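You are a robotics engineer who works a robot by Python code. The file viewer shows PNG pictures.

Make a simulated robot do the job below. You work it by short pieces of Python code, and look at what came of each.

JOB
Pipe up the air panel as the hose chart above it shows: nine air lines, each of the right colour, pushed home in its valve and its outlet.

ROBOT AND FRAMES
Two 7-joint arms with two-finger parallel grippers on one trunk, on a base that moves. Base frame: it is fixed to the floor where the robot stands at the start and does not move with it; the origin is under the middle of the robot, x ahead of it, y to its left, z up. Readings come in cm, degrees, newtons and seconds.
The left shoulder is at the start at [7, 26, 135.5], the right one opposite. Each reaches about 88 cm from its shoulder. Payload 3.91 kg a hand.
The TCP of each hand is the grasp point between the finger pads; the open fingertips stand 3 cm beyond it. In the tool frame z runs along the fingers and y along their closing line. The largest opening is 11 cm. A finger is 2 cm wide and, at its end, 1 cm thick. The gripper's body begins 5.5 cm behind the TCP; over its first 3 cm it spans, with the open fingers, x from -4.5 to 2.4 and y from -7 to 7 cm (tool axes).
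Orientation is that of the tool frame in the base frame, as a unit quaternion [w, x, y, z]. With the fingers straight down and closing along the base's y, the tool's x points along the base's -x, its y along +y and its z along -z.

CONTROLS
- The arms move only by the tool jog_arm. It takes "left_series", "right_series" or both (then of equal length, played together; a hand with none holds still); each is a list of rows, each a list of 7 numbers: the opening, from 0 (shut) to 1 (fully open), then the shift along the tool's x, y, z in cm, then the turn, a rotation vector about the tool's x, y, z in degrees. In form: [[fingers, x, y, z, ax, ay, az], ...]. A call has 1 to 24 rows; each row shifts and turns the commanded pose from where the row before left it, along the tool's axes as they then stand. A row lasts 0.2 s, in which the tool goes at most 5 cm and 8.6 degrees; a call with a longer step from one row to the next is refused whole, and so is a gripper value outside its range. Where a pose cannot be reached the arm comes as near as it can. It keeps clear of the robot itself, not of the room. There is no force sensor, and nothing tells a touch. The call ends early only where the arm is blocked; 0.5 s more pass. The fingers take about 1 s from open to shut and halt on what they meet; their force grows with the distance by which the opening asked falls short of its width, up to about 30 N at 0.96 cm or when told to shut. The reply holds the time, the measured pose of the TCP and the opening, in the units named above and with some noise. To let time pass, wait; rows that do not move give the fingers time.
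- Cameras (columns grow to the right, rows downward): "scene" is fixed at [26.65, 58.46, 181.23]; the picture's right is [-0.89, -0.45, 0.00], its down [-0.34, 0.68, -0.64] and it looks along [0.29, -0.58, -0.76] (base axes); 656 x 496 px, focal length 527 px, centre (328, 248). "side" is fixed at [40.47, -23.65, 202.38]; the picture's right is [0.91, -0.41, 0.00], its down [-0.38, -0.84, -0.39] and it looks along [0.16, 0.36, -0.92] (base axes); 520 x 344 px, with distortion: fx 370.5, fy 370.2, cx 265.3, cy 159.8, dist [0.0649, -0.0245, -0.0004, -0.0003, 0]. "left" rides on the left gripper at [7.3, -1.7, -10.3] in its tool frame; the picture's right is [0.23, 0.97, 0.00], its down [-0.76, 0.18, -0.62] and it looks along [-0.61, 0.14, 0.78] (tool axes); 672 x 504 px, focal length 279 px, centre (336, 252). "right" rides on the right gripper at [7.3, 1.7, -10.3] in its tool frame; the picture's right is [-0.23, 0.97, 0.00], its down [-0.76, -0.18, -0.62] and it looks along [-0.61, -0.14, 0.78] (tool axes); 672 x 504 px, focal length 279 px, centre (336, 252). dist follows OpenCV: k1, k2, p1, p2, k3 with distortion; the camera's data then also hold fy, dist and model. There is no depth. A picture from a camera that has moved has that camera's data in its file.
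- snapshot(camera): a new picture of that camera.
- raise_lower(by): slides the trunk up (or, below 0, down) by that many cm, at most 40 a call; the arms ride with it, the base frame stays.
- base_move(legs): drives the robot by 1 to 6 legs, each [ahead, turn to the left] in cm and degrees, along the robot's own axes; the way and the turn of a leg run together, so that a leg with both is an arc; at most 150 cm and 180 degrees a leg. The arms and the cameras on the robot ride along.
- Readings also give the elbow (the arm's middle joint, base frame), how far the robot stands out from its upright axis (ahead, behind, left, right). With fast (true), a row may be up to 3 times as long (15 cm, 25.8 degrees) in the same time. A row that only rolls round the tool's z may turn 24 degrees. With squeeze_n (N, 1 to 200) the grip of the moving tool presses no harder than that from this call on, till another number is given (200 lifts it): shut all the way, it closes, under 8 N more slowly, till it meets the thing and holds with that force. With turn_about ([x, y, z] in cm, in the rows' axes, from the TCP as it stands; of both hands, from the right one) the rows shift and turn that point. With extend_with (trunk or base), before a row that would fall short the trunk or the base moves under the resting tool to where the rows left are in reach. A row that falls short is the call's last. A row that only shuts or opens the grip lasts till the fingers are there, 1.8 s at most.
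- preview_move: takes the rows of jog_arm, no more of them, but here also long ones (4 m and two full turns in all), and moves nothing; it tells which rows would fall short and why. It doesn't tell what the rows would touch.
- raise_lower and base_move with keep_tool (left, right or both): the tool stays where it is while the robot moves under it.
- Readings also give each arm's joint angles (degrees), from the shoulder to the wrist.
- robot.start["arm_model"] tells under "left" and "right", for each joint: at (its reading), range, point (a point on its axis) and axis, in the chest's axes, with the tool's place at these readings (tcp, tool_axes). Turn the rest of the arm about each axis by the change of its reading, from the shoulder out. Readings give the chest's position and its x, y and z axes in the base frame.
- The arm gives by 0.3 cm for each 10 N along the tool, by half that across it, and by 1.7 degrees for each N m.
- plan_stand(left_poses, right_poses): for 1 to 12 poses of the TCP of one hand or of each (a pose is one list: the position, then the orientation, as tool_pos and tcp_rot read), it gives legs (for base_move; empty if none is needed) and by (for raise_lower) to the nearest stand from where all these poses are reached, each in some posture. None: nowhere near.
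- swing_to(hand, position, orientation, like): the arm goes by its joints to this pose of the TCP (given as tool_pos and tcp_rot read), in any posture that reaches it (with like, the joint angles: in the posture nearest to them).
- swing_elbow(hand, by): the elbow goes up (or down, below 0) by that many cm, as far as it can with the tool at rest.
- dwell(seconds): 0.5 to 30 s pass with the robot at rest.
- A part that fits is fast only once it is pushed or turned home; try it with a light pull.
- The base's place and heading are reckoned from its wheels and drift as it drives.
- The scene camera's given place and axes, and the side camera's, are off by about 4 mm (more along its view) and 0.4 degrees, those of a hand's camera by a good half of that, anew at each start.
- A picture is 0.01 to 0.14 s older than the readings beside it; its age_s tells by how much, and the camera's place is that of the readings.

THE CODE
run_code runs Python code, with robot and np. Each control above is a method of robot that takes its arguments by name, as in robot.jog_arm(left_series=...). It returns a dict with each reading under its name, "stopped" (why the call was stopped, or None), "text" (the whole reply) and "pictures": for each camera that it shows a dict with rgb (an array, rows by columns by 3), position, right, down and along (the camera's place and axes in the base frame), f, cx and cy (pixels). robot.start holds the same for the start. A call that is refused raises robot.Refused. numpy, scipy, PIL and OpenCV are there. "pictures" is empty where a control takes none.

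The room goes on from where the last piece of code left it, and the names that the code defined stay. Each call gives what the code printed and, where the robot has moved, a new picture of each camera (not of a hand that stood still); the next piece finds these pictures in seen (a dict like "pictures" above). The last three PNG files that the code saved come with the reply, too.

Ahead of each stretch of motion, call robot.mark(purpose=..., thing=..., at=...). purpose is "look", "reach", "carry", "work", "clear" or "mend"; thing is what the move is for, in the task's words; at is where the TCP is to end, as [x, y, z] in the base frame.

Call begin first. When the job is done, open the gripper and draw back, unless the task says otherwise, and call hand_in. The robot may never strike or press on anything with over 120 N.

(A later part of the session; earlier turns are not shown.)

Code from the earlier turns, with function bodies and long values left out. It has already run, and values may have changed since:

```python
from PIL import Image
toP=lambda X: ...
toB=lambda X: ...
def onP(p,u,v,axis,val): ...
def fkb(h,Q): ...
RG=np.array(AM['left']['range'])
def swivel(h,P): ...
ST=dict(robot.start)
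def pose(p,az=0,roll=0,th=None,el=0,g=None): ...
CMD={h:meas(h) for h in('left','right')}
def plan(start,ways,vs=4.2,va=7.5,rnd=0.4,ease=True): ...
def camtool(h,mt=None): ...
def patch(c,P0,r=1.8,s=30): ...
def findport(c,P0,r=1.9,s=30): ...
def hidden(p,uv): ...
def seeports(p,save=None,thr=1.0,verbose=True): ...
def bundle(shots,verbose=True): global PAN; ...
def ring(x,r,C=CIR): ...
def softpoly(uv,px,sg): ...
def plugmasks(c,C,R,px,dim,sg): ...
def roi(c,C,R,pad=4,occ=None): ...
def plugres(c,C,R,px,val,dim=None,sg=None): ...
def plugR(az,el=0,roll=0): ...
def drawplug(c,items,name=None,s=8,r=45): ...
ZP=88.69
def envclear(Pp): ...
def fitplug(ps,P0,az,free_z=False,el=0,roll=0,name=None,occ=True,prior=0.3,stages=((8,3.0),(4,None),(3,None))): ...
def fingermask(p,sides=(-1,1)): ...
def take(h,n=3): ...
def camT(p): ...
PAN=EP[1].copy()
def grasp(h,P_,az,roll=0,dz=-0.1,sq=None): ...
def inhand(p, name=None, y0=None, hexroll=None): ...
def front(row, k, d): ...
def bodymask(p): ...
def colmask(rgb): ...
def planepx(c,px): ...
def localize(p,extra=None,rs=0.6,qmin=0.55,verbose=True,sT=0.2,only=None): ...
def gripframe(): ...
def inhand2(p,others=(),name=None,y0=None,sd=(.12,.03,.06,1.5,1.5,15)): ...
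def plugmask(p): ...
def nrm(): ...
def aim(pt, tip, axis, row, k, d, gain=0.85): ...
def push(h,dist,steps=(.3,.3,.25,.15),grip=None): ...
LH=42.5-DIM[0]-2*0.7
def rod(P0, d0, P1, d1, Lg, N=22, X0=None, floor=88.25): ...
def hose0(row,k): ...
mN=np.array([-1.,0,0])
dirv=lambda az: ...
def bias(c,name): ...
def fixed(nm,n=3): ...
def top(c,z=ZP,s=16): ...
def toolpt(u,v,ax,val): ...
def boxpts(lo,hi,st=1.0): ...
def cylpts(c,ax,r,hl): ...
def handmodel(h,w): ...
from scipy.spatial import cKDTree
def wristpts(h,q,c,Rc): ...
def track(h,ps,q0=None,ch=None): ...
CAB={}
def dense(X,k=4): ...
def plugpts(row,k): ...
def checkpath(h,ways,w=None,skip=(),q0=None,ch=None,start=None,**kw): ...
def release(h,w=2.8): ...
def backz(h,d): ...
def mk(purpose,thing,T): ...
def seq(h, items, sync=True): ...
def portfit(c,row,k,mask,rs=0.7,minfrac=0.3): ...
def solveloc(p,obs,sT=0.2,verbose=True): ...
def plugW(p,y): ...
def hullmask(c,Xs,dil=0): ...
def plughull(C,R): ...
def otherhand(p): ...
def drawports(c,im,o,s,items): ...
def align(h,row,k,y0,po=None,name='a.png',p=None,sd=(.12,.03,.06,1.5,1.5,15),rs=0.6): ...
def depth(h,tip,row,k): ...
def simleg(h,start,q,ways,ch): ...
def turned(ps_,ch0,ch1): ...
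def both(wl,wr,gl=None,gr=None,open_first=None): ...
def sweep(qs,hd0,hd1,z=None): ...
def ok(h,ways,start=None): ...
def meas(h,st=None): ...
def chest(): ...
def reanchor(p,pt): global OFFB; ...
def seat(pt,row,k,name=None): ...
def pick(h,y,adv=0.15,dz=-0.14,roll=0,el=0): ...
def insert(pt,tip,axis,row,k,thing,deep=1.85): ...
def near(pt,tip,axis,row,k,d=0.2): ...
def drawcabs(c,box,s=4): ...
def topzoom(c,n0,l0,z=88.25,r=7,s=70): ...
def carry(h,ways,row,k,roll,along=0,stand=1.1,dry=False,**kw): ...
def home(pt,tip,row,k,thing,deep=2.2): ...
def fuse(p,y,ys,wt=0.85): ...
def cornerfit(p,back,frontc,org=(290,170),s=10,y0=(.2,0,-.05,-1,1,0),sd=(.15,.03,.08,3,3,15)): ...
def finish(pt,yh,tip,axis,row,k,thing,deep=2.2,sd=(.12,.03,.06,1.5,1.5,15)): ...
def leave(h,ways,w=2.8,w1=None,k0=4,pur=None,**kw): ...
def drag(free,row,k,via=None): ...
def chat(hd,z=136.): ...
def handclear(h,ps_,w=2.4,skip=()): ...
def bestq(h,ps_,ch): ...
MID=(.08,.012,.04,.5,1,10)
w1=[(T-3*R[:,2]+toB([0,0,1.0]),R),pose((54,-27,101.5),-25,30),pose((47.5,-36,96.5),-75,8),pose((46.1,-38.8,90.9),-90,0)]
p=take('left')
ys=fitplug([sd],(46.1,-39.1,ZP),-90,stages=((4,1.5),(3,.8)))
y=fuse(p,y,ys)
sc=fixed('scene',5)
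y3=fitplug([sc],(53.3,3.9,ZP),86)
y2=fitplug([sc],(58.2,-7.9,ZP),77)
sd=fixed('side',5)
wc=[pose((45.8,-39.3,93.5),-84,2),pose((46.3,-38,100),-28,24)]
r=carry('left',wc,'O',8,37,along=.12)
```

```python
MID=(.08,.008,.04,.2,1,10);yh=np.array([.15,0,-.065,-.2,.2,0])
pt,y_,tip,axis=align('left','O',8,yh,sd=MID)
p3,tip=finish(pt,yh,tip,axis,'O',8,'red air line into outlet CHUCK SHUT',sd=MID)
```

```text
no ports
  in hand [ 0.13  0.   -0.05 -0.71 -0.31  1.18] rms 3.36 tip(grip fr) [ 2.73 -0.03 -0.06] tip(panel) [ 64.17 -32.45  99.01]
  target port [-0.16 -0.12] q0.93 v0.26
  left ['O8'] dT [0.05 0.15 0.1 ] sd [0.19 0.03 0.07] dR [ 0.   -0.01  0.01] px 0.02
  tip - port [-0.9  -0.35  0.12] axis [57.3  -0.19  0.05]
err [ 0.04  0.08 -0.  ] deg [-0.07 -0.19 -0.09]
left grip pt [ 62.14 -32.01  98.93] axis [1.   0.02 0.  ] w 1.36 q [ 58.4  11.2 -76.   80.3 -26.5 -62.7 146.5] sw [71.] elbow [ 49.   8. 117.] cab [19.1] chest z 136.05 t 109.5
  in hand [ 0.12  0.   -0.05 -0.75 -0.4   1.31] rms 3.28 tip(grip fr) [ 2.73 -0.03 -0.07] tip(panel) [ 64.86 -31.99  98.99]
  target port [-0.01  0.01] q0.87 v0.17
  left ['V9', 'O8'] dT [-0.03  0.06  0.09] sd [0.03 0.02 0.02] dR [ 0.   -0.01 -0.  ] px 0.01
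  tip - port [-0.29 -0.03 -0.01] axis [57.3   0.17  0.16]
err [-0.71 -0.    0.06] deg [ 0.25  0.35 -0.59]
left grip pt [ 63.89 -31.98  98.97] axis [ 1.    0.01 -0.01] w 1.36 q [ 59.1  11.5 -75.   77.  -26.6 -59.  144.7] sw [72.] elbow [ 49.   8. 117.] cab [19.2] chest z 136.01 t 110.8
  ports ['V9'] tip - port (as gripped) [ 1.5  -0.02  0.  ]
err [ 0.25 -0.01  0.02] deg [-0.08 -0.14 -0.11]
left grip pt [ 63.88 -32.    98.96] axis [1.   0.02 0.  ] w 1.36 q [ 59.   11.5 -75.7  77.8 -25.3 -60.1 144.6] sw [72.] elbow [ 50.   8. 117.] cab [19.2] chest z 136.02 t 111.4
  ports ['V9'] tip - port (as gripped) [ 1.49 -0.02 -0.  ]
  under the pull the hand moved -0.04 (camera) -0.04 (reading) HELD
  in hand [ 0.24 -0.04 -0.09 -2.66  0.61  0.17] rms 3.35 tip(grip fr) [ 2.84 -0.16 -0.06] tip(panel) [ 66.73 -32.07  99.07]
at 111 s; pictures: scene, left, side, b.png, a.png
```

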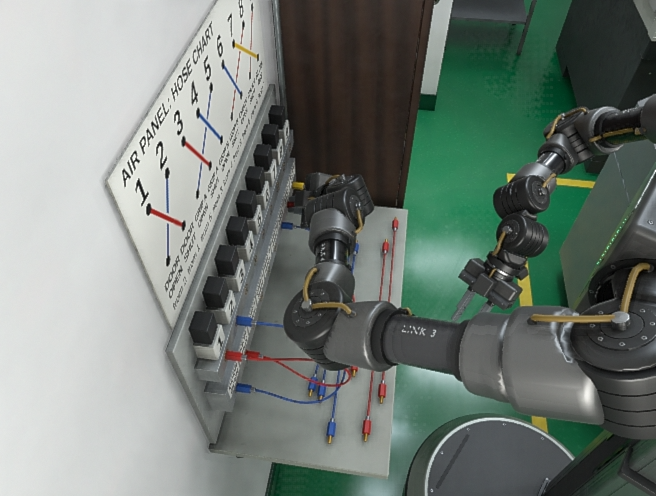

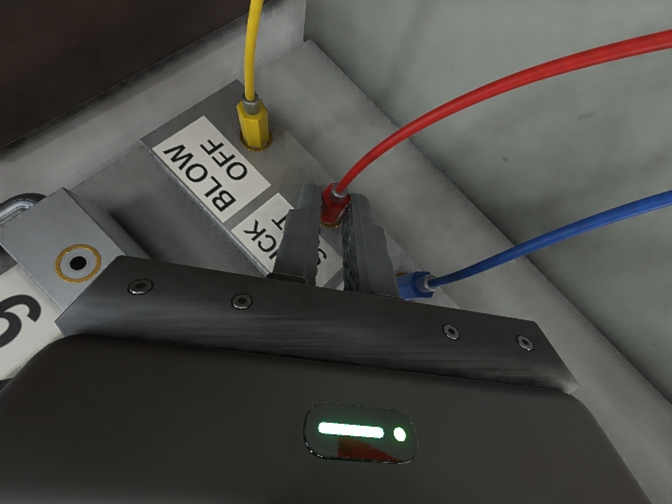

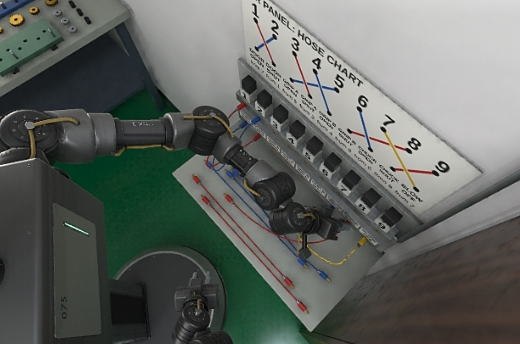

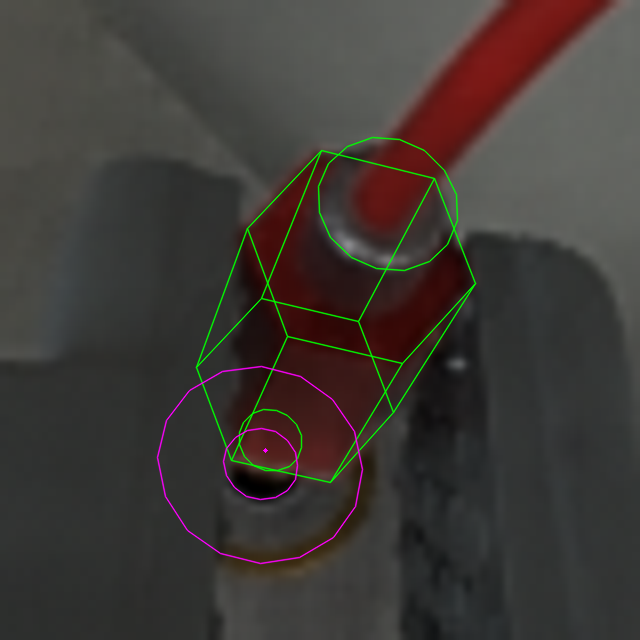

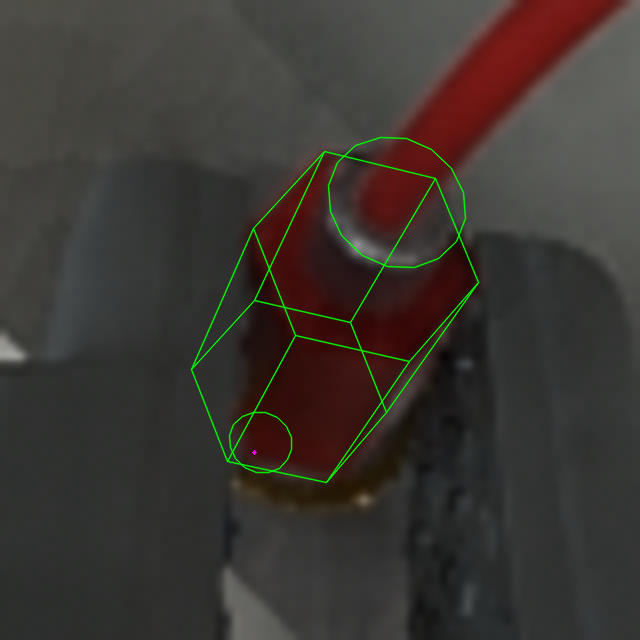

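```python
sc=fixed('scene',5);sd=fixed('side',5)
print(onP(sc,354,372,2,ZP))
def renergy(X,d0,d1,Lg=11):
    ds=LH/(len(X)-1);Y=np.r_[[X[0]-ds*d0],X,[X[-1]-ds*d1]];D2=Y[2:]-2*Y[1:-1]+Y[:-2];w=np.ones(len(D2));w[0]=w[-1]=2
    return .5*(w[:,None]*D2**2).sum()/ds**3+ds/Lg**3*(X[:,2]-88).sum()
def pinned(row,k,n_,l_,azs):
    best=None
    for az in azs:
        X=rod(hose0(row,k),mN,np.array([n_,l_,ZP])-2*dirv(az),-dirv(az),11);e=renergy(X,mN,-dirv(az))
        if best is None or e<best[0]: best=(e,az,X)
    return best[1:]
for l_ in(3,0,-3,-6):
    az,X=pinned('O',6,40.2,l_,range(60,140,8));print(l_,az,'min n %.1f'%X[:,0].min(),X[::4].round(1).tolist())
    a=pose((40.2,l_,ZP),az,0);print('    ',bestq('right',a,chat(-16)),bestq('right',a,chat(-8)))
print(pinned('O',8,46.2,-1,range(60,140,6))[0],pinned('O',7,53.2,4,range(60,140,6))[0],pinned('O',9,58.2,-7.6,range(60,140,6))[0])
Image.fromarray(top(sc).astype(np.uint8)).save('c.png')
```

```text
[45.79  0.54 88.69]
3 92 min n 40.3 [[61.8, -19.6, 99.0], [55.2, -19.8, 96.8], [49.6, -19.1, 92.7], [44.7, -15.5, 89.3], [41.5, -9.4, 88.2], [40.4, -2.5, 88.5]]
     [(20, -99), (35, 0), (50, 9), (65, 20), (80, 28), (95, 27), (110, 23), (125, 11)] [(20, -99), (35, -1), (50, 9), (65, 21), (80, 34), (95, 32), (110, 26), (125, 10)]
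0 84 min n 39.7 [[61.8, -19.6, 99.0], [55.2, -20.4, 96.9], [49.5, -20.7, 92.9], [44.0, -18.2, 89.4], [40.4, -12.4, 88.2], [39.7, -5.5, 88.5]]
     [(20, -99), (35, 1), (50, 12), (65, 23), (80, 34), (95, 32), (110, 25), (125, 10)] [(20, -99), (35, 0), (50, 12), (65, 24), (80, 28), (95, 27), (110, 24), (125, 9)]
-3 76 min n 38.9 [[61.8, -19.6, 99.0], [55.3, -20.7, 96.9], [49.6, -22.0, 93.0], [43.8, -20.6, 89.6], [39.6, -15.3, 88.2], [39.0, -8.4, 88.5]]
     [(20, -99), (35, 3), (50, 14), (65, 26), (80, 30), (95, 28), (110, 24), (125, 9)] [(20, -99), (35, 2), (50, 15), (65, 24), (80, 22), (95, 22), (110, 21), (125, 7)]
-6 76 min n 38.8 [[61.8, -19.6, 99.0], [55.4, -21.2, 97.0], [50.0, -23.6, 93.2], [44.0, -23.2, 89.7], [39.5, -18.3, 88.2], [39.0, -11.4, 88.5]]
     [(20, -99), (35, 0), (50, 11), (65, 24), (80, 28), (95, 27), (110, 25), (125, 9)] [(20, -99), (35, 0), (50, 12), (65, 22), (80, 21), (95, 20), (110, 20), (125, 8)]
96 72 66
at 111 s; pictures: c.png
```

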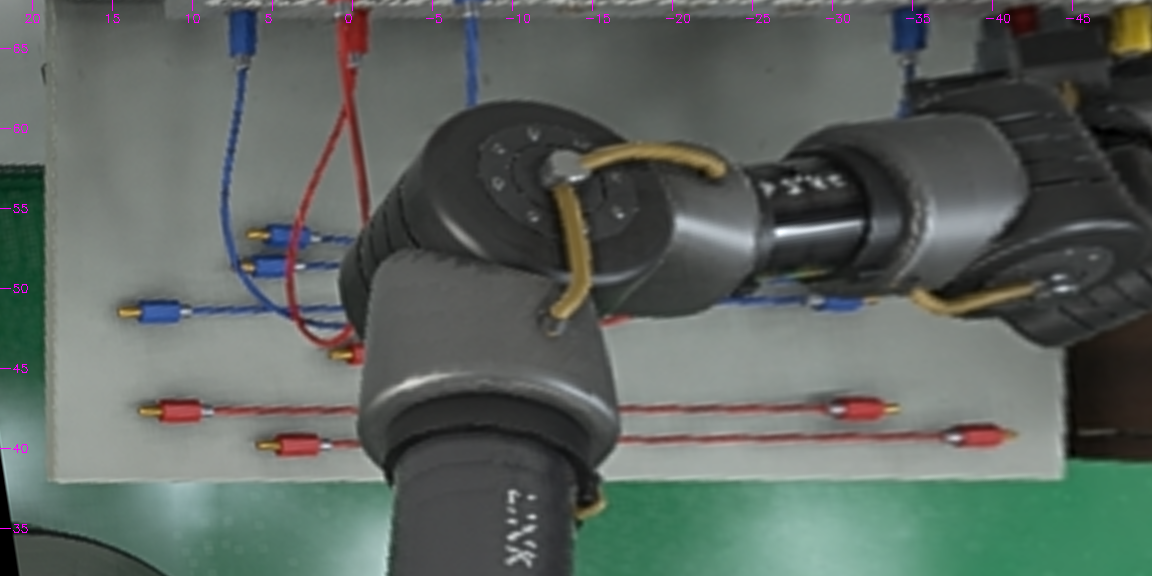

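```python
CAB['L6']=rod(hose0('O',8),mN,np.array([45.8,-1.2,ZP])-2*dirv(92),-dirv(92),11)
T,R=CMD['left']
w1=[(T-3*R[:,2]+toB([0,0,1.0]),R),pose((53,-33,101.5),-22,27),pose((43,-37.5,96.5),-75,6),pose((40.8,-39.0,90.9),-89.5,0)]
q,_=checkpath('left',w1,w=2.6,start=CMD['left']);good=ok('left',w1);print(good)
wc=[pose((41,-39,93),-86,2),pose((48.5,-33,100.5),-42,22),pose((55,-23,100.8),-10,38)]
checkpath('left',wc+[pose(front('O',6,3.8),PAN[3],45),pose(front('O',6,-1.5),PAN[3],45)],w=1.4,start=pose((40.8,-39.3,88.6),-90,0),q0=q)
if good:
    mk('reach','red air line',pose((40.8,-39.3,88.6),-90,0)[0])
    leave('left',w1,w=2.6)
    p=take('left');sd=fixed('side',5);sc=fixed('scene',5)
    y=fitplug([p],(40.9,-38.8,ZP),-90,name='a.png')
    yf=fitplug([p],y[:3],y[3],free_z=True,prior=3)
    ys=fitplug([sd],(40.8,-39.3,ZP),-90,stages=((4,1.5),(3,.8)))
    y=fuse(p,y,ys)
    Image.fromarray(top(sd).astype(np.uint8)).save('b.png');Image.fromarray(top(sc).astype(np.uint8)).save('c.png')
```

```text
L6-fing      [ 1.4  2.2  2.4  3.2  4.   4.8  5.5  6.5  7.6  8.4  9.3 10.2 10.8 11.  11.1]
   O8-fing      [ 1.2  3.3  4.7  6.6  8.2  9.4 10.5 11.7 13.  14.3 15.4 16.6 17.8 18.7 19.1]
   L1-elbow     [3.4 3.4 3.2 2.9 2.8 3.  3.3 3.3 3.5 3.8 4.2 4.5 4.6 4.5 4.6]
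   L0-elbow     [2.7 2.7 3.  3.5 3.8 3.8 4.  4.4 5.  5.5 6.3 7.3 7.8 8.1 8.4]
  rows 15 margin [25 26 27 29 32 33 33 32 32 31 30 28 27 25 24] j [7 7 7 7 7 2 2 2 2 2 2 2 2 2 2] q end [ 63.   1. -93.  75. -37. -26.  82.] sw [85.]
True
   env-fing     [ 2.3  5.   6.1  7.1  8.2  9.3 10.2 10.8 11.2 11.3 10.8  9.6  8.1  6.1  2.1  0.2]
   L1-wrist     [9.8 9.7 8.7 7.9 7.4 7.1 6.7 6.2 5.8 5.5 5.2 5.  4.4 2.  0.6 0.5]
   L1-elbow     [ 4.5  4.4  3.8  3.6  3.4  3.5  3.6  3.8  4.6  6.   7.7  9.6 12.2 14.5 15.1 15.1]
   L0-elbow     [8.4 7.7 6.4 5.4 4.7 4.  3.3 2.5 1.3 0.6 1.  2.  4.2 6.9 7.4 7.3]
  rows 16 margin [24 26 28 30 32 33 35 34 34 32 30 28 31 34 35 34] j [2 2 2 2 2 2 5 5 5 7 7 7 7 4 7 7] q end [ 51.  33. -77. 102.  -8. -58. 138.] sw [74.]
err [ 0.06  0.02 -0.19]
left grip pt [ 40.86 -38.98  90.71] axis [ 0.01 -1.    0.  ] w 2.54 q [ 62.9   1.1 -92.7  74.5 -36.8 -25.8  81.8] sw [86.] elbow [ 47.   1. 119.] cab [15.4] chest z 136.03 t 115.4
plug [ 40.9  -38.94  88.69 -88.74   0.     0.  ] rms 3.88
plug [ 40.97 -39.7   88.27 -89.29   1.88  -1.78] rms 3.14
plug [ 40.82 -39.36  88.69 -90.46   0.     0.  ] rms 2.43
fused [ 40.94 -39.3   88.48 -88.74   0.     0.  ]
at 115 s; pictures: scene, left, side, a.png, b.png, c.png
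```

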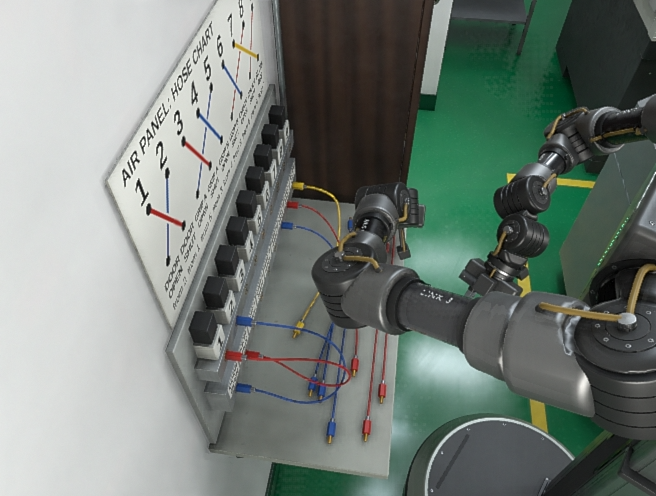

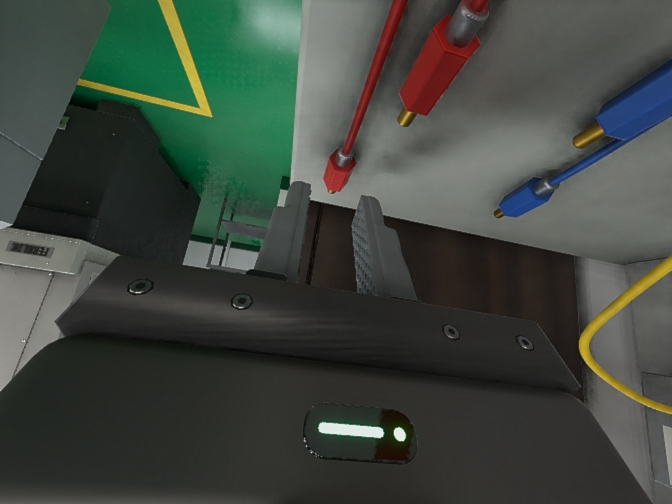

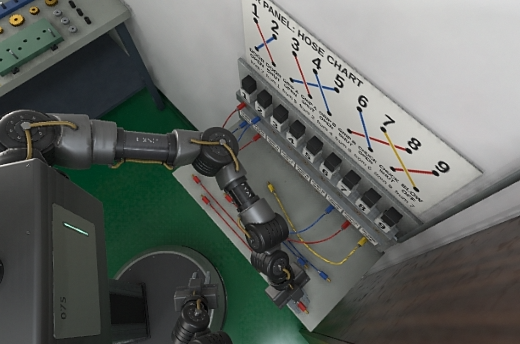

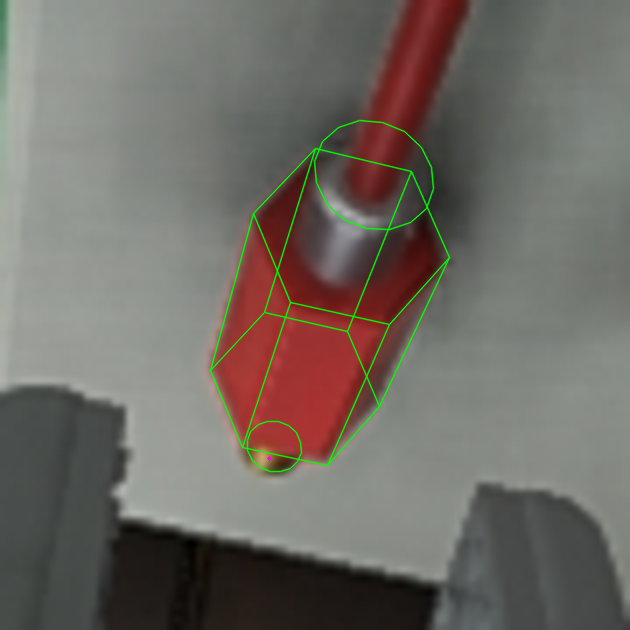

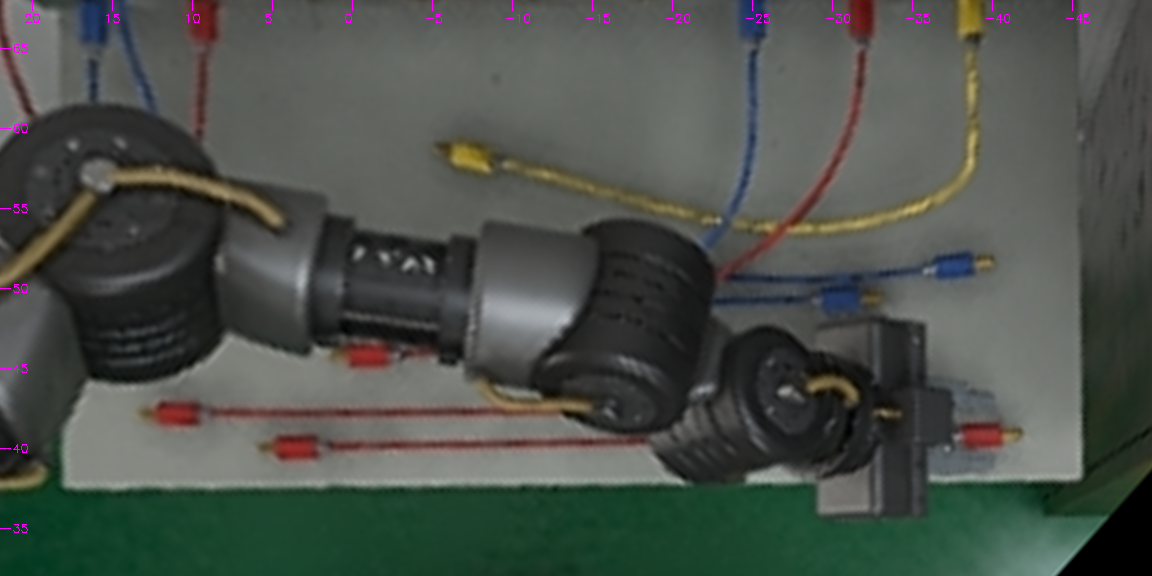

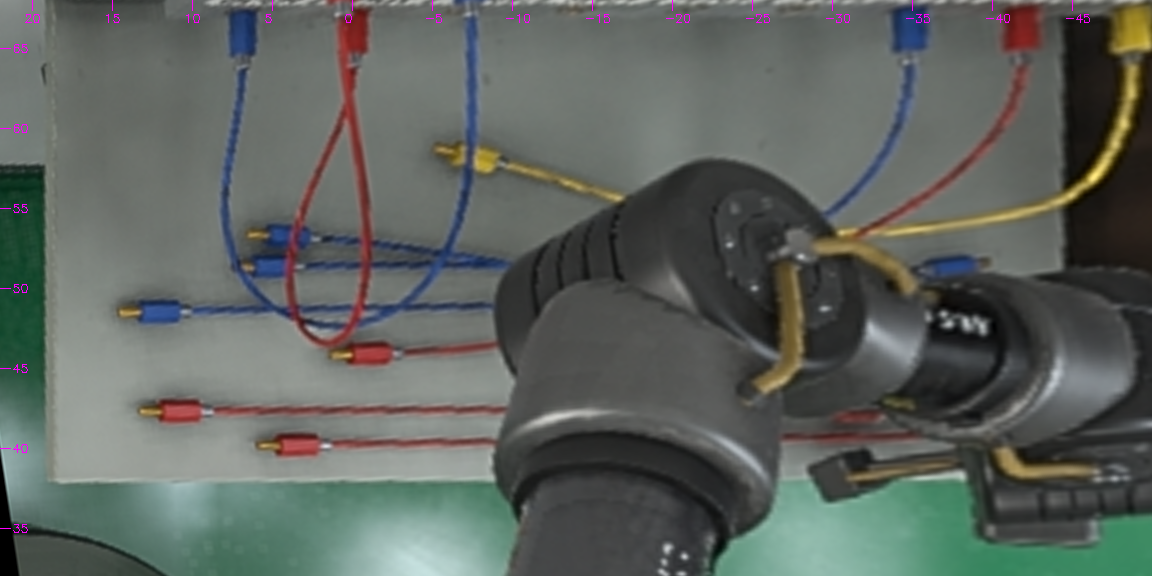

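```python
y[3]=-89.5
yh=pick('left',y,adv=0.05,dz=-0.02)
def wristpts(h,q,c,Rc):
    t,r,P,A=fkb(h,np.array(q,float)[None]);P=P[0]@Rc.T+c;A=A[0]@Rc.T;f=P[3]-P[4];L=np.linalg.norm(f);f/=L
    return np.r_[cylpts(P[5],A[5],3.8,4.6),cylpts(P[4],A[4],4.0,4.8),cylpts(P[4]+11*f,f,4.0,7),cylpts(P[4]+(L-8)*f,f,4.3,4)],cylpts(P[3],A[3],5.0,5.8)
for roll,r2 in((22,20),(30,26),(38,32)):
    wc=[pose((41,-39,93),-86,2),pose((48.5,-33,101),-45,12),pose((55,-23,101.5),-12,r2)]
    print(roll);checkpath('left',wc+[pose(front('O',6,3.8),PAN[3],roll),pose(front('O',6,-1.5),PAN[3],roll)],w=1.4)
```

```text
err [0.18 0.09 0.22] deg [-0.08 -0.11  0.39]
left grip pt [ 41.14 -39.26  88.68] axis [ 0.02 -1.    0.  ] w 1.35 q [ 61.8  -0.2 -95.   70.6 -33.5 -24.1  80. ] sw [87.] elbow [ 46.   1. 118.] cab [15.] chest z 136.0 t 116.9
  in hand [-0.    0.01 -0.12 -0.65  0.55  0.45] rms 2.96 tip(grip fr) [ 2.6  -0.02 -0.1 ] tip(panel) [ 41.16 -41.87  88.59]
22
   env-fing     [ 2.3  5.2  6.6  7.9  9.3 10.5 11.4 12.  12.1 10.8  9.6  8.   6.1  2.1  0.2]
   L1-elbow     [4.7 4.8 4.4 4.3 4.3 4.4 4.4 4.3 4.2 4.1 3.6 3.3 3.4 4.8 6.3]
   L0-elbow     [8.5 8.  7.2 6.6 6.3 6.2 6.  5.5 5.  4.3 3.3 1.9 1.2 1.1 2.4]
  rows 15 margin [24 26 28 29 30 27 22 16 11  4  0  0  0  2  4] j [2 2 2 2 2 5 5 5 5 5 5 5 5 7 7] q end [ 58.  20. -67.  91. -69. -67. 168.] sw [75.]
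30
   env-fing     [ 2.2  5.1  6.4  7.7  9.  10.2 11.2 11.8 12.1 11.6 10.4  9.2  7.8  5.9  2.   0.2]
   L0-elbow     [8.5 8.1 7.2 6.7 6.4 6.2 5.9 5.3 4.3 3.2 2.3 1.5 0.6 0.8 3.7 4.9]
  rows 16 margin [24 26 28 29 30 29 24 20 17 15  9  3  2  2  4  5] j [2 2 2 2 2 5 5 5 5 5 7 7 7 7 7 7] q end [ 63.  26. -79.  97. -49. -62. 167.] sw [84.]
38
   env-fing     [ 2.3  5.2  6.5  7.8  9.1 10.4 11.2 11.8 12.  11.4 10.3  9.2  7.8  6.   2.1  0.2]
   L0-elbow     [8.5 8.1 7.2 6.6 6.3 6.1 5.5 4.6 3.2 2.  1.4 1.2 2.3 4.2 5.6 5.9]
  rows 16 margin [24 26 28 29 30 28 24 22 21 21 17 13 14 18 20 21] j [2 2 2 2 2 5 5 5 5 7 7 7 7 7 7 7] q end [ 57.  31. -79. 101. -27. -61. 151.] sw [79.]
at 117 s; pictures: scene, left, side, a.png
```

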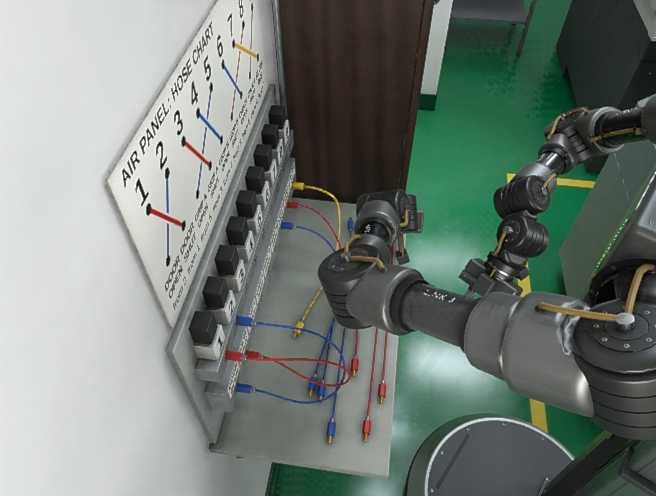

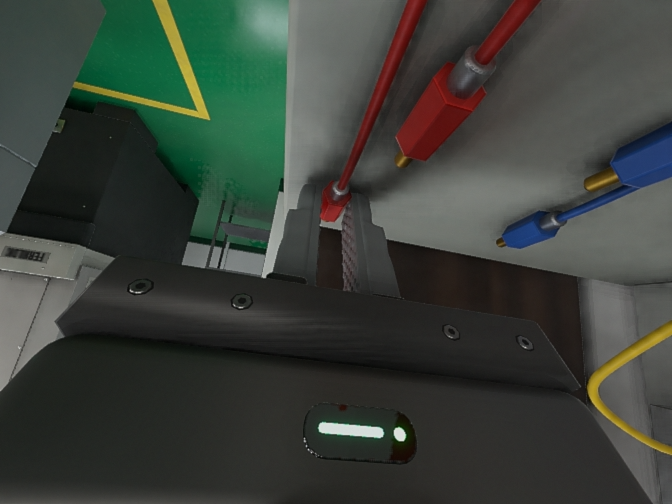

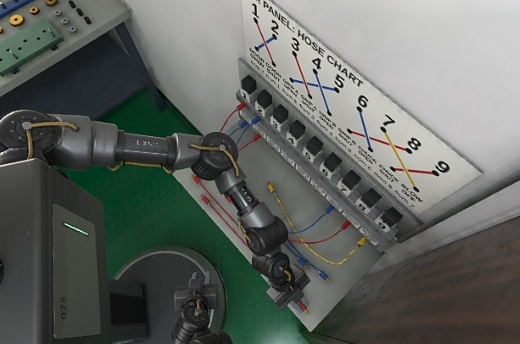

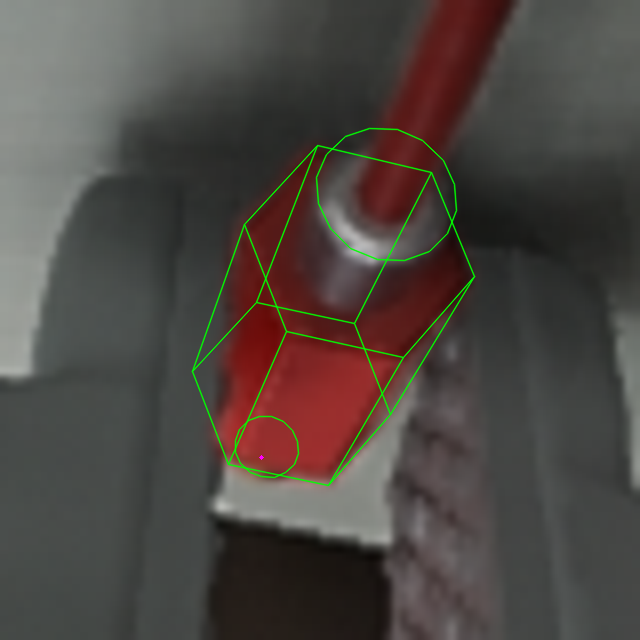

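```python
wc=[pose((41,-39,93),-86,2),pose((48.5,-33,101.3),-45,14),pose((55,-23,101.8),-12,34)]
mk('carry','red air line to outlet GRIP B SHUT',pose(front('O',6,1.1),PAN[3],39)[0])
r=carry('left',wc,'O',6,39,along=.05)
if r is not None:
    yh=np.array([.03,0,-.11,-.2,.3,0]);pt,y_,tip,axis=align('left','O',6,yh,sd=MID)
```

```text
err [ 0.   -0.32 -0.11]
left grip pt [ 61.23 -19.96  98.87] axis [ 1.  0. -0.] w 1.35 q [ 50.3  29.9 -71.9 104.3 -24.1 -65.6 144. ] sw [71.] elbow [ 50.  21. 114.] cab [32.] chest z 135.7 t 121.0
  in hand [-0.01  0.01 -0.12 -0.57 -0.14  1.4 ] rms 2.69 tip(grip fr) [ 2.6  -0.02 -0.12] tip(panel) [ 63.82 -20.01  98.91]
  target port [-0.04  0.01] q0.94 v0.34
  left ['V8', 'O6'] dT [-0.05  0.08  0.13] sd [0.04 0.02 0.03] dR [ 0.03 -0.01 -0.01] px 0.04
  tip - port [-1.22 -0.37 -0.08] axis [57.3  -0.39  0.16]
at 121 s; pictures: scene, left, side, a.png
```

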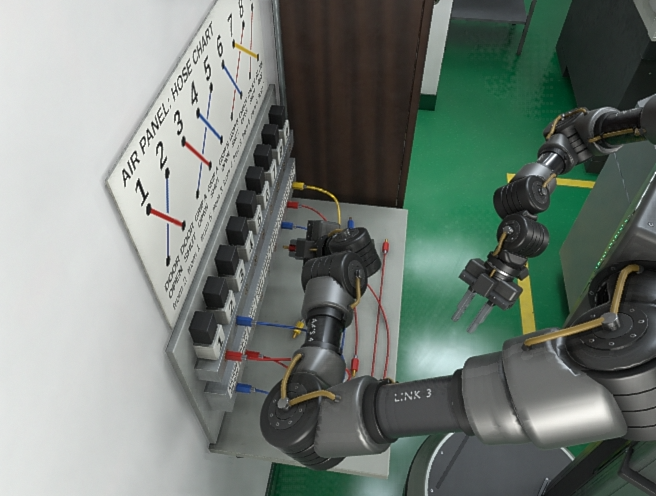

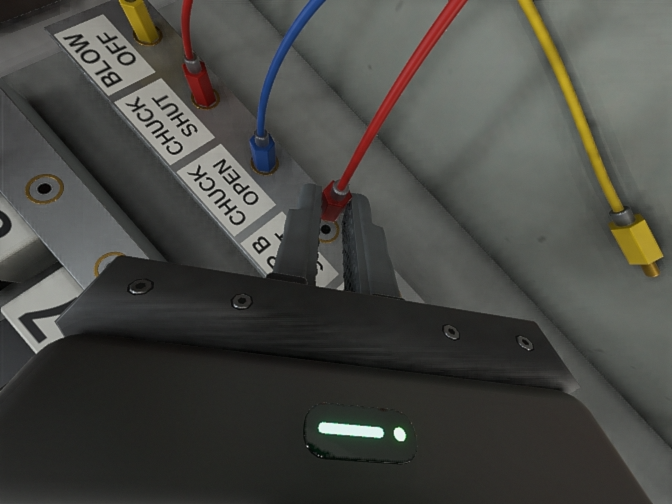

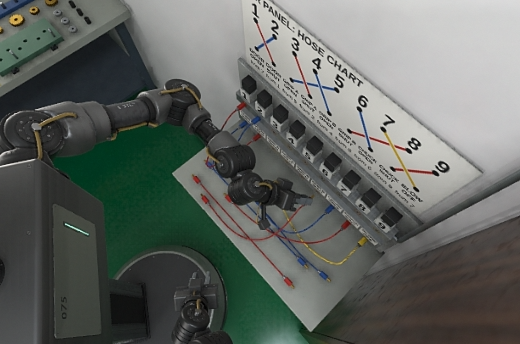

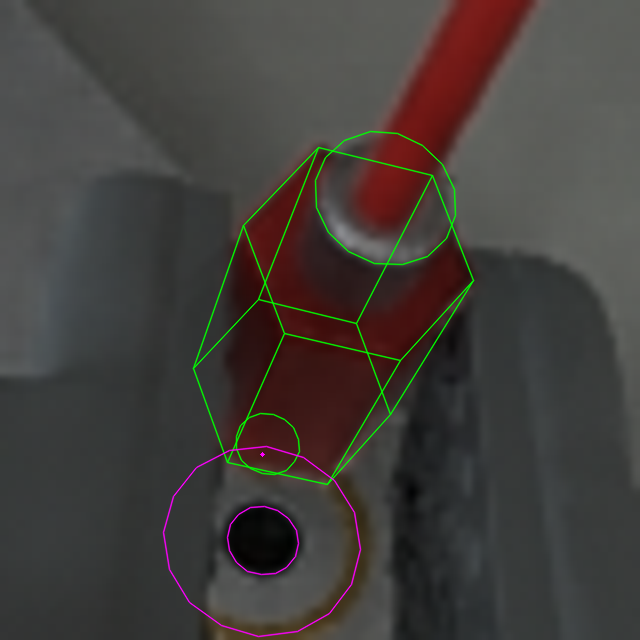

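```python
yh=np.array([.0,0,-.12,-.2,.1,0])
p3,tip=finish(pt,yh,tip,axis,'O',6,'red air line into outlet GRIP B SHUT',sd=MID)
Image.fromarray(np.hstack([seat(p3,'O',7),seat(p3,'O',8)])).save('c.png')
```

```text
err [0.05 0.14 0.08] deg [ 0.05 -0.09 -0.14]
left grip pt [ 62.25 -19.49  99.04] axis [ 1.    0.01 -0.  ] w 1.35 q [ 50.3  30.3 -70.9 103.5 -24.8 -64.7 144. ] sw [71.] elbow [ 50.  21. 115.] cab [32.2] chest z 135.7 t 121.9
  in hand [-0.01  0.01 -0.12 -0.57 -0.18  0.94] rms 2.87 tip(grip fr) [ 2.59 -0.02 -0.12] tip(panel) [ 64.72 -19.56  99.03]
  target port [0.   0.02] q0.87 v0.16
  left ['V7', 'V8', 'O6'] dT [-0.14 -0.01  0.07] sd [0.03 0.02 0.02] dR [0.03 0.01 0.02] px 0.08
  tip - port [-0.3   0.04  0.03] axis [57.3   0.16  0.08]
err [-0.66 -0.07 -0.09] deg [ 0.15  0.39 -0.37]
left grip pt [ 64.06 -19.57  98.92] axis [ 1.    0.01 -0.01] w 1.35 q [ 51.2  30.4 -70.1 100.  -25.9 -60.8 143.7] sw [72.] elbow [ 50.  21. 115.] cab [32.2] chest z 135.88 t 123.3
  ports ['V7'] tip - port (as gripped) [ 1.6  -0.07 -0.03]
err [ 0.21 -0.1  -0.13] deg [-0.13  0.09  0.33]
left grip pt [ 64.06 -19.59  98.89] axis [ 1.    0.02 -0.  ] w 1.35 q [ 51.   30.4 -71.  100.7 -23.8 -62.2 142.9] sw [72.] elbow [ 50.  21. 115.] cab [32.1] chest z 135.88 t 124.2
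  ports ['V7'] tip - port (as gripped) [ 1.57 -0.09 -0.02]
  under the pull the hand moved -0.05 (camera) -0.03 (reading) HELD
  in hand [ 0.11 -0.   -0.16 -1.29  0.56  2.36] rms 3.14 tip(grip fr) [ 2.71 -0.06 -0.14] tip(panel) [ 66.7  -19.72  98.98]
  seat O7 gap 0.04 [74.91] cost 8.7
  seat O8 gap 0.19 [-23.4] cost 10.0
at 124 s; pictures: scene, left, side, b.png, a.png, c.png
```

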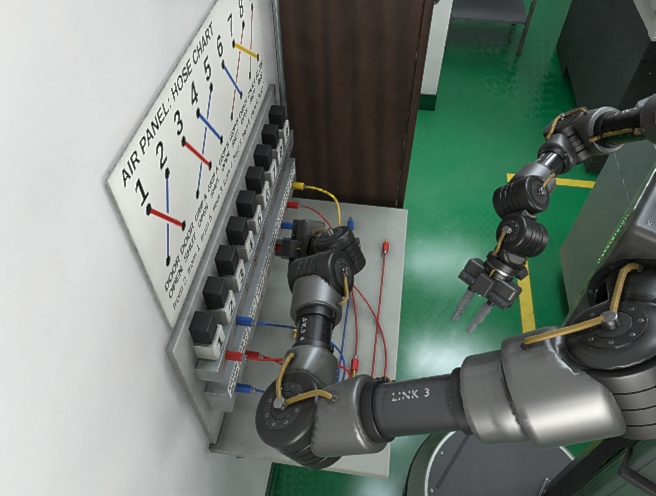

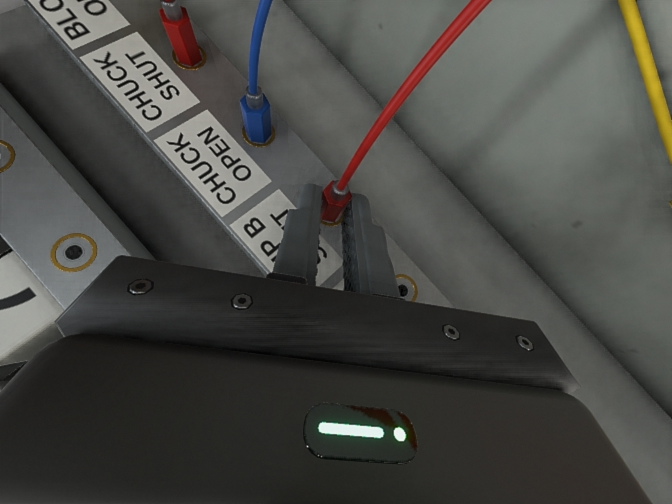

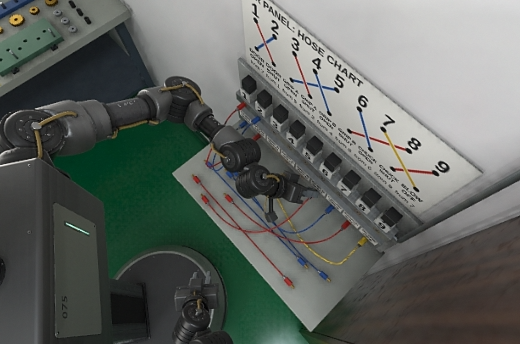

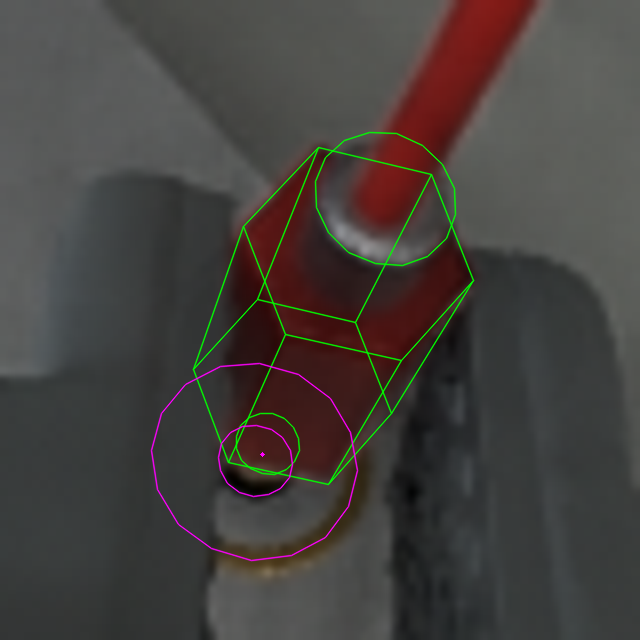

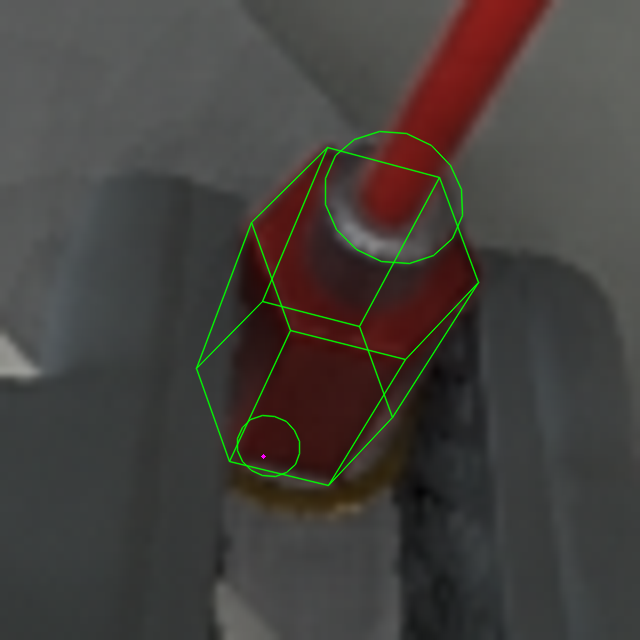

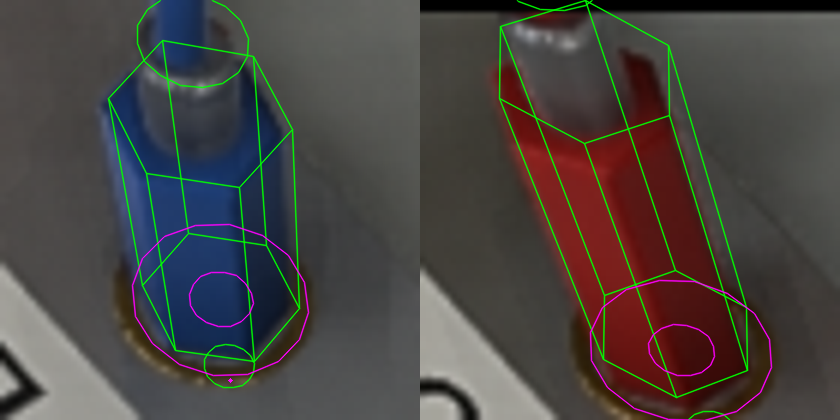

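```python
sc=fixed('scene',5);sd=fixed('side',5)
Image.fromarray(top(sd).astype(np.uint8)).save('a.png')
LOOP={'L8':rod(hose0('O',6),mN,hose0('V',8),mN,11),'L6':rod(hose0('O',8),mN,hose0('V',9),mN,11),'L3':rod(hose0('O',7),mN,hose0('V',6),mN,11),'L2':rod(hose0('O',9),mN,hose0('V',7),mN,11),
      'L4':rod(hose0('O',3),mN,hose0('V',5),mN,11),'L5':rod(hose0('O',5),mN,hose0('V',4),mN,11),'L7':rod(hose0('O',4),mN,hose0('V',3),mN,11)}
for k,X in LOOP.items(): print(k,X[::3].round(1).tolist())
y8=fitplug([sd],(40.2,3.3,ZP),92,stages=((4,1.5),(3,.8)));y6=fitplug([sd],(45.8,-1.2,ZP),92,stages=((4,1.5),(3,.8)))
```

```text
L8 [[61.8, -19.6, 99.0], [56.7, -20.0, 98.0], [52.0, -22.0, 96.9], [48.7, -25.8, 97.7], [48.4, -29.9, 100.9], [51.1, -32.0, 104.8], [55.3, -32.3, 108.0], [60.2, -32.0, 109.8]]
L6 [[61.9, -31.9, 99.0], [56.8, -32.0, 97.8], [51.9, -33.1, 96.5], [47.8, -35.8, 98.0], [47.4, -38.6, 102.2], [50.5, -39.4, 106.2], [55.1, -38.9, 108.7], [60.2, -38.2, 109.9]]
L3 [[61.9, -25.8, 99.0], [56.8, -25.7, 97.8], [51.8, -24.6, 96.5], [47.7, -21.9, 97.9], [47.2, -19.2, 102.2], [50.4, -18.3, 106.2], [55.0, -18.8, 108.7], [60.0, -19.5, 109.9]]
L2 [[62.0, -38.1, 99.0], [56.8, -37.7, 98.0], [52.1, -35.8, 96.8], [48.8, -32.0, 97.6], [48.5, -28.0, 100.8], [51.1, -25.8, 104.8], [55.2, -25.4, 108.0], [60.1, -25.7, 109.8]]
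L4 [[61.6, -1.1, 99.0], [56.5, -1.5, 98.0], [51.8, -3.4, 96.9], [48.5, -7.3, 97.7], [48.2, -11.3, 100.9], [50.9, -13.4, 104.8], [55.1, -13.8, 108.0], [60.0, -13.5, 109.8]]
L5 [[61.7, -13.4, 99.0], [56.6, -13.3, 97.8], [51.7, -12.3, 96.5], [47.6, -9.6, 97.9], [47.1, -6.8, 102.2], [50.2, -6.0, 106.2], [54.8, -6.5, 108.7], [59.9, -7.2, 109.9]]
L7 [[61.7, -7.2, 99.0], [56.6, -7.2, 97.8], [51.6, -6.1, 96.5], [47.5, -3.4, 97.9], [47.1, -0.7, 102.2], [50.2, 0.2, 106.2], [54.8, -0.3, 108.7], [59.9, -1.0, 109.9]]
plug [40.    3.66 88.69 86.59  0.    0.  ] rms 2.64
plug [45.78 -1.14 88.69 92.21  0.    0.  ] rms 1.9
at 124 s; pictures: a.png
```

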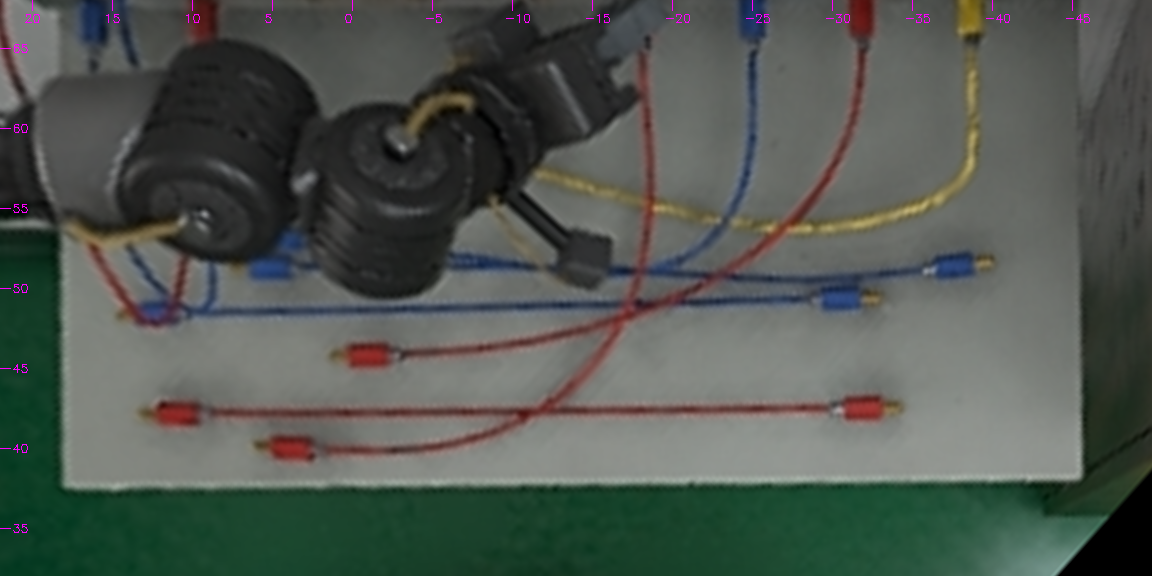

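```python
def simleg2(h,start,q,ways,ch,cabs,w=2.4):
    ps,_=plan(start,ways,vs=5,va=9);Q=track(h,ps,q,ch);mg=np.minimum(Q-RG[:,0],RG[:,1]-Q);mg[:,3]=np.minimum(Q[:,3]-15,144-Q[:,3])
    t,r,P,A=fkb(h,Q);err=np.abs(t@ch[1].T+ch[0]-np.array([T for T,R in ps])).max();i=np.unravel_index(mg.argmin(),mg.shape)
    hm=handmodel(h,w);obs={k:cKDTree(dense(X)) for k,X in cabs.items()};d={};cl=99
    for (T,R),q_ in zip(ps,Q):
        parts={k:toP(T+v@R.T) for k,v in hm.items() if k!='fing'};a,b=wristpts(h,q_,*ch);parts['wr']=toP(a);parts['el']=toP(b)
        cl=min(cl,min(envclear(X).min() for X in parts.values()))
        for k,X in parts.items():
            for o,t_ in obs.items(): d[o+k[:3]]=min(d.get(o+k[:3],9),t_.query(X)[0].min()-.2)
    return ps[-1],Q[-1],'%d(j%d)%s c%.0f sw%d '%(mg.min(),i[1]+1,' ERR' if err>.3 else '',cl,swivel(h,P[-1:])[0])+' '.join('%s%.1f'%kv for kv in d.items() if kv[1]<1.2)
def ins(row,k,roll,th=None): return [pose(front(row,k,3.8),PAN[3],roll,th),pose(front(row,k,-1.5),PAN[3],roll,th)]
def bk(ps_,d=3,up=1): T,R=ps_;return (T-d*R[:,2]+toB([0,0,up]),R)
def simR2(hd,z=136,rolls=(0,0,-10,0),thy=20,verbose=True):
    ch0=chest();ch=chat(hd,z);cur=turned(meas('right'),ch0,ch);q=np.array(ST['right_joint angles'],float);cabs={k:CAB[k] for k in('L0','L1')};out=[]
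    def leg(nm,ways):
        nonlocal cur,q
        cur,q,s=simleg2('right',cur,q,ways,ch,cabs);out.append('  %s %s'%(nm,s))
    leg('pick L8',[pose((34,0,93),80),pose((40,3.6,91),87),pose((40,3.6,ZP),87)])
    leg('V8',[pose((41,2,95),82),pose((43,-13,105),45,rolls[0]/2),pose((51,-28,111),8,rolls[0])]+ins('V',8,rolls[0]));cabs['L8']=LOOP['L8']
    leg('pick L6',[bk(cur),pose((50,-22,112),25),pose((45,-4,100),75),pose((45.8,-1.2,91),92),pose((45.8,-1.2,ZP),92)])
    leg('V9',[pose((44,-4,93),85),pose((38,-22,98),42),pose((43,-36,109),8,rolls[1])]+ins('V',9,rolls[1]));cabs['L6']=LOOP['L6']
    leg('pick L3',[bk(cur),pose((52,-25,114),15),pose((50,-3,102),65),pose((53.2,4,91),86),pose((53.2,4,ZP),86)])
    leg('V6',[pose((52,1,94),80),pose((48,-9,106),40,rolls[2]),pose((55,-18,111),8,rolls[2])]+ins('V',6,rolls[2]));cabs['L3']=LOOP['L3']
    leg('pick L2',[bk(cur),pose((55,-7,110),30,0,28),pose((57,-5,98),70,0,thy),pose((58.2,-7.6,91),77,0,thy),pose((58.2,-7.6,ZP),77,0,thy)])
    leg('V7',[pose((56,-6,92),70,0,thy),pose((42,-10,94),45,0,thy),pose((38,-24,106),15,0,thy),pose((50,-26,113),0,rolls[3],thy)]+ins('V',7,rolls[3],thy));cabs['L2']=LOOP['L2']
    print('heading',hd,'z',z);print('\n'.join(out));return cur,q
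for hd in(-18,-12,-6): simR2(hd)
```

```text
heading -18 z 136
  pick L8 21(j4) c4 sw78 
  V8 8(j5) c1 sw89 
  pick L6 9(j5) c1 sw83 
  V9 9(j5) c-1 sw85 
  pick L3 5(j5) c-1 sw89 
  V6 4(j5) c4 sw74 
  pick L2 1(j5) c2 sw117 L8cam0.9 L3cam0.1 L3wr0.1
  V7 0(j5) c2 sw99 L3wr0.9
heading -12 z 136
  pick L8 21(j4) c4 sw77 
  V8 7(j5) c0 sw91 
  pick L6 8(j5) c0 sw82 
  V9 5(j4) c-2 sw88 
  pick L3 5(j5) c-1 sw82 
  V6 4(j5) c1 sw78 
  pick L2 1(j5) c1 sw92 L8cam0.9 L3cam0.1 L3wr0.4
  V7 0(j5) c1 sw99 L3wr0.2
heading -6 z 136
  pick L8 20(j4) c4 sw78 
  V8 6(j5) c-1 sw94 
  pick L6 8(j5) c-1 sw83 
  V9 0(j4) c-2 sw90 
  pick L3 4(j5) c-2 sw78 
  V6 3(j5) c-1 sw82 
  pick L2 1(j5) c-1 sw84 L8cam0.9 L3cam0.1 L3wr0.2
  V7 0(j7) ERR c-1 sw106 L3wr0.2
at 124 s; pictures: none, as the robot has not moved
```

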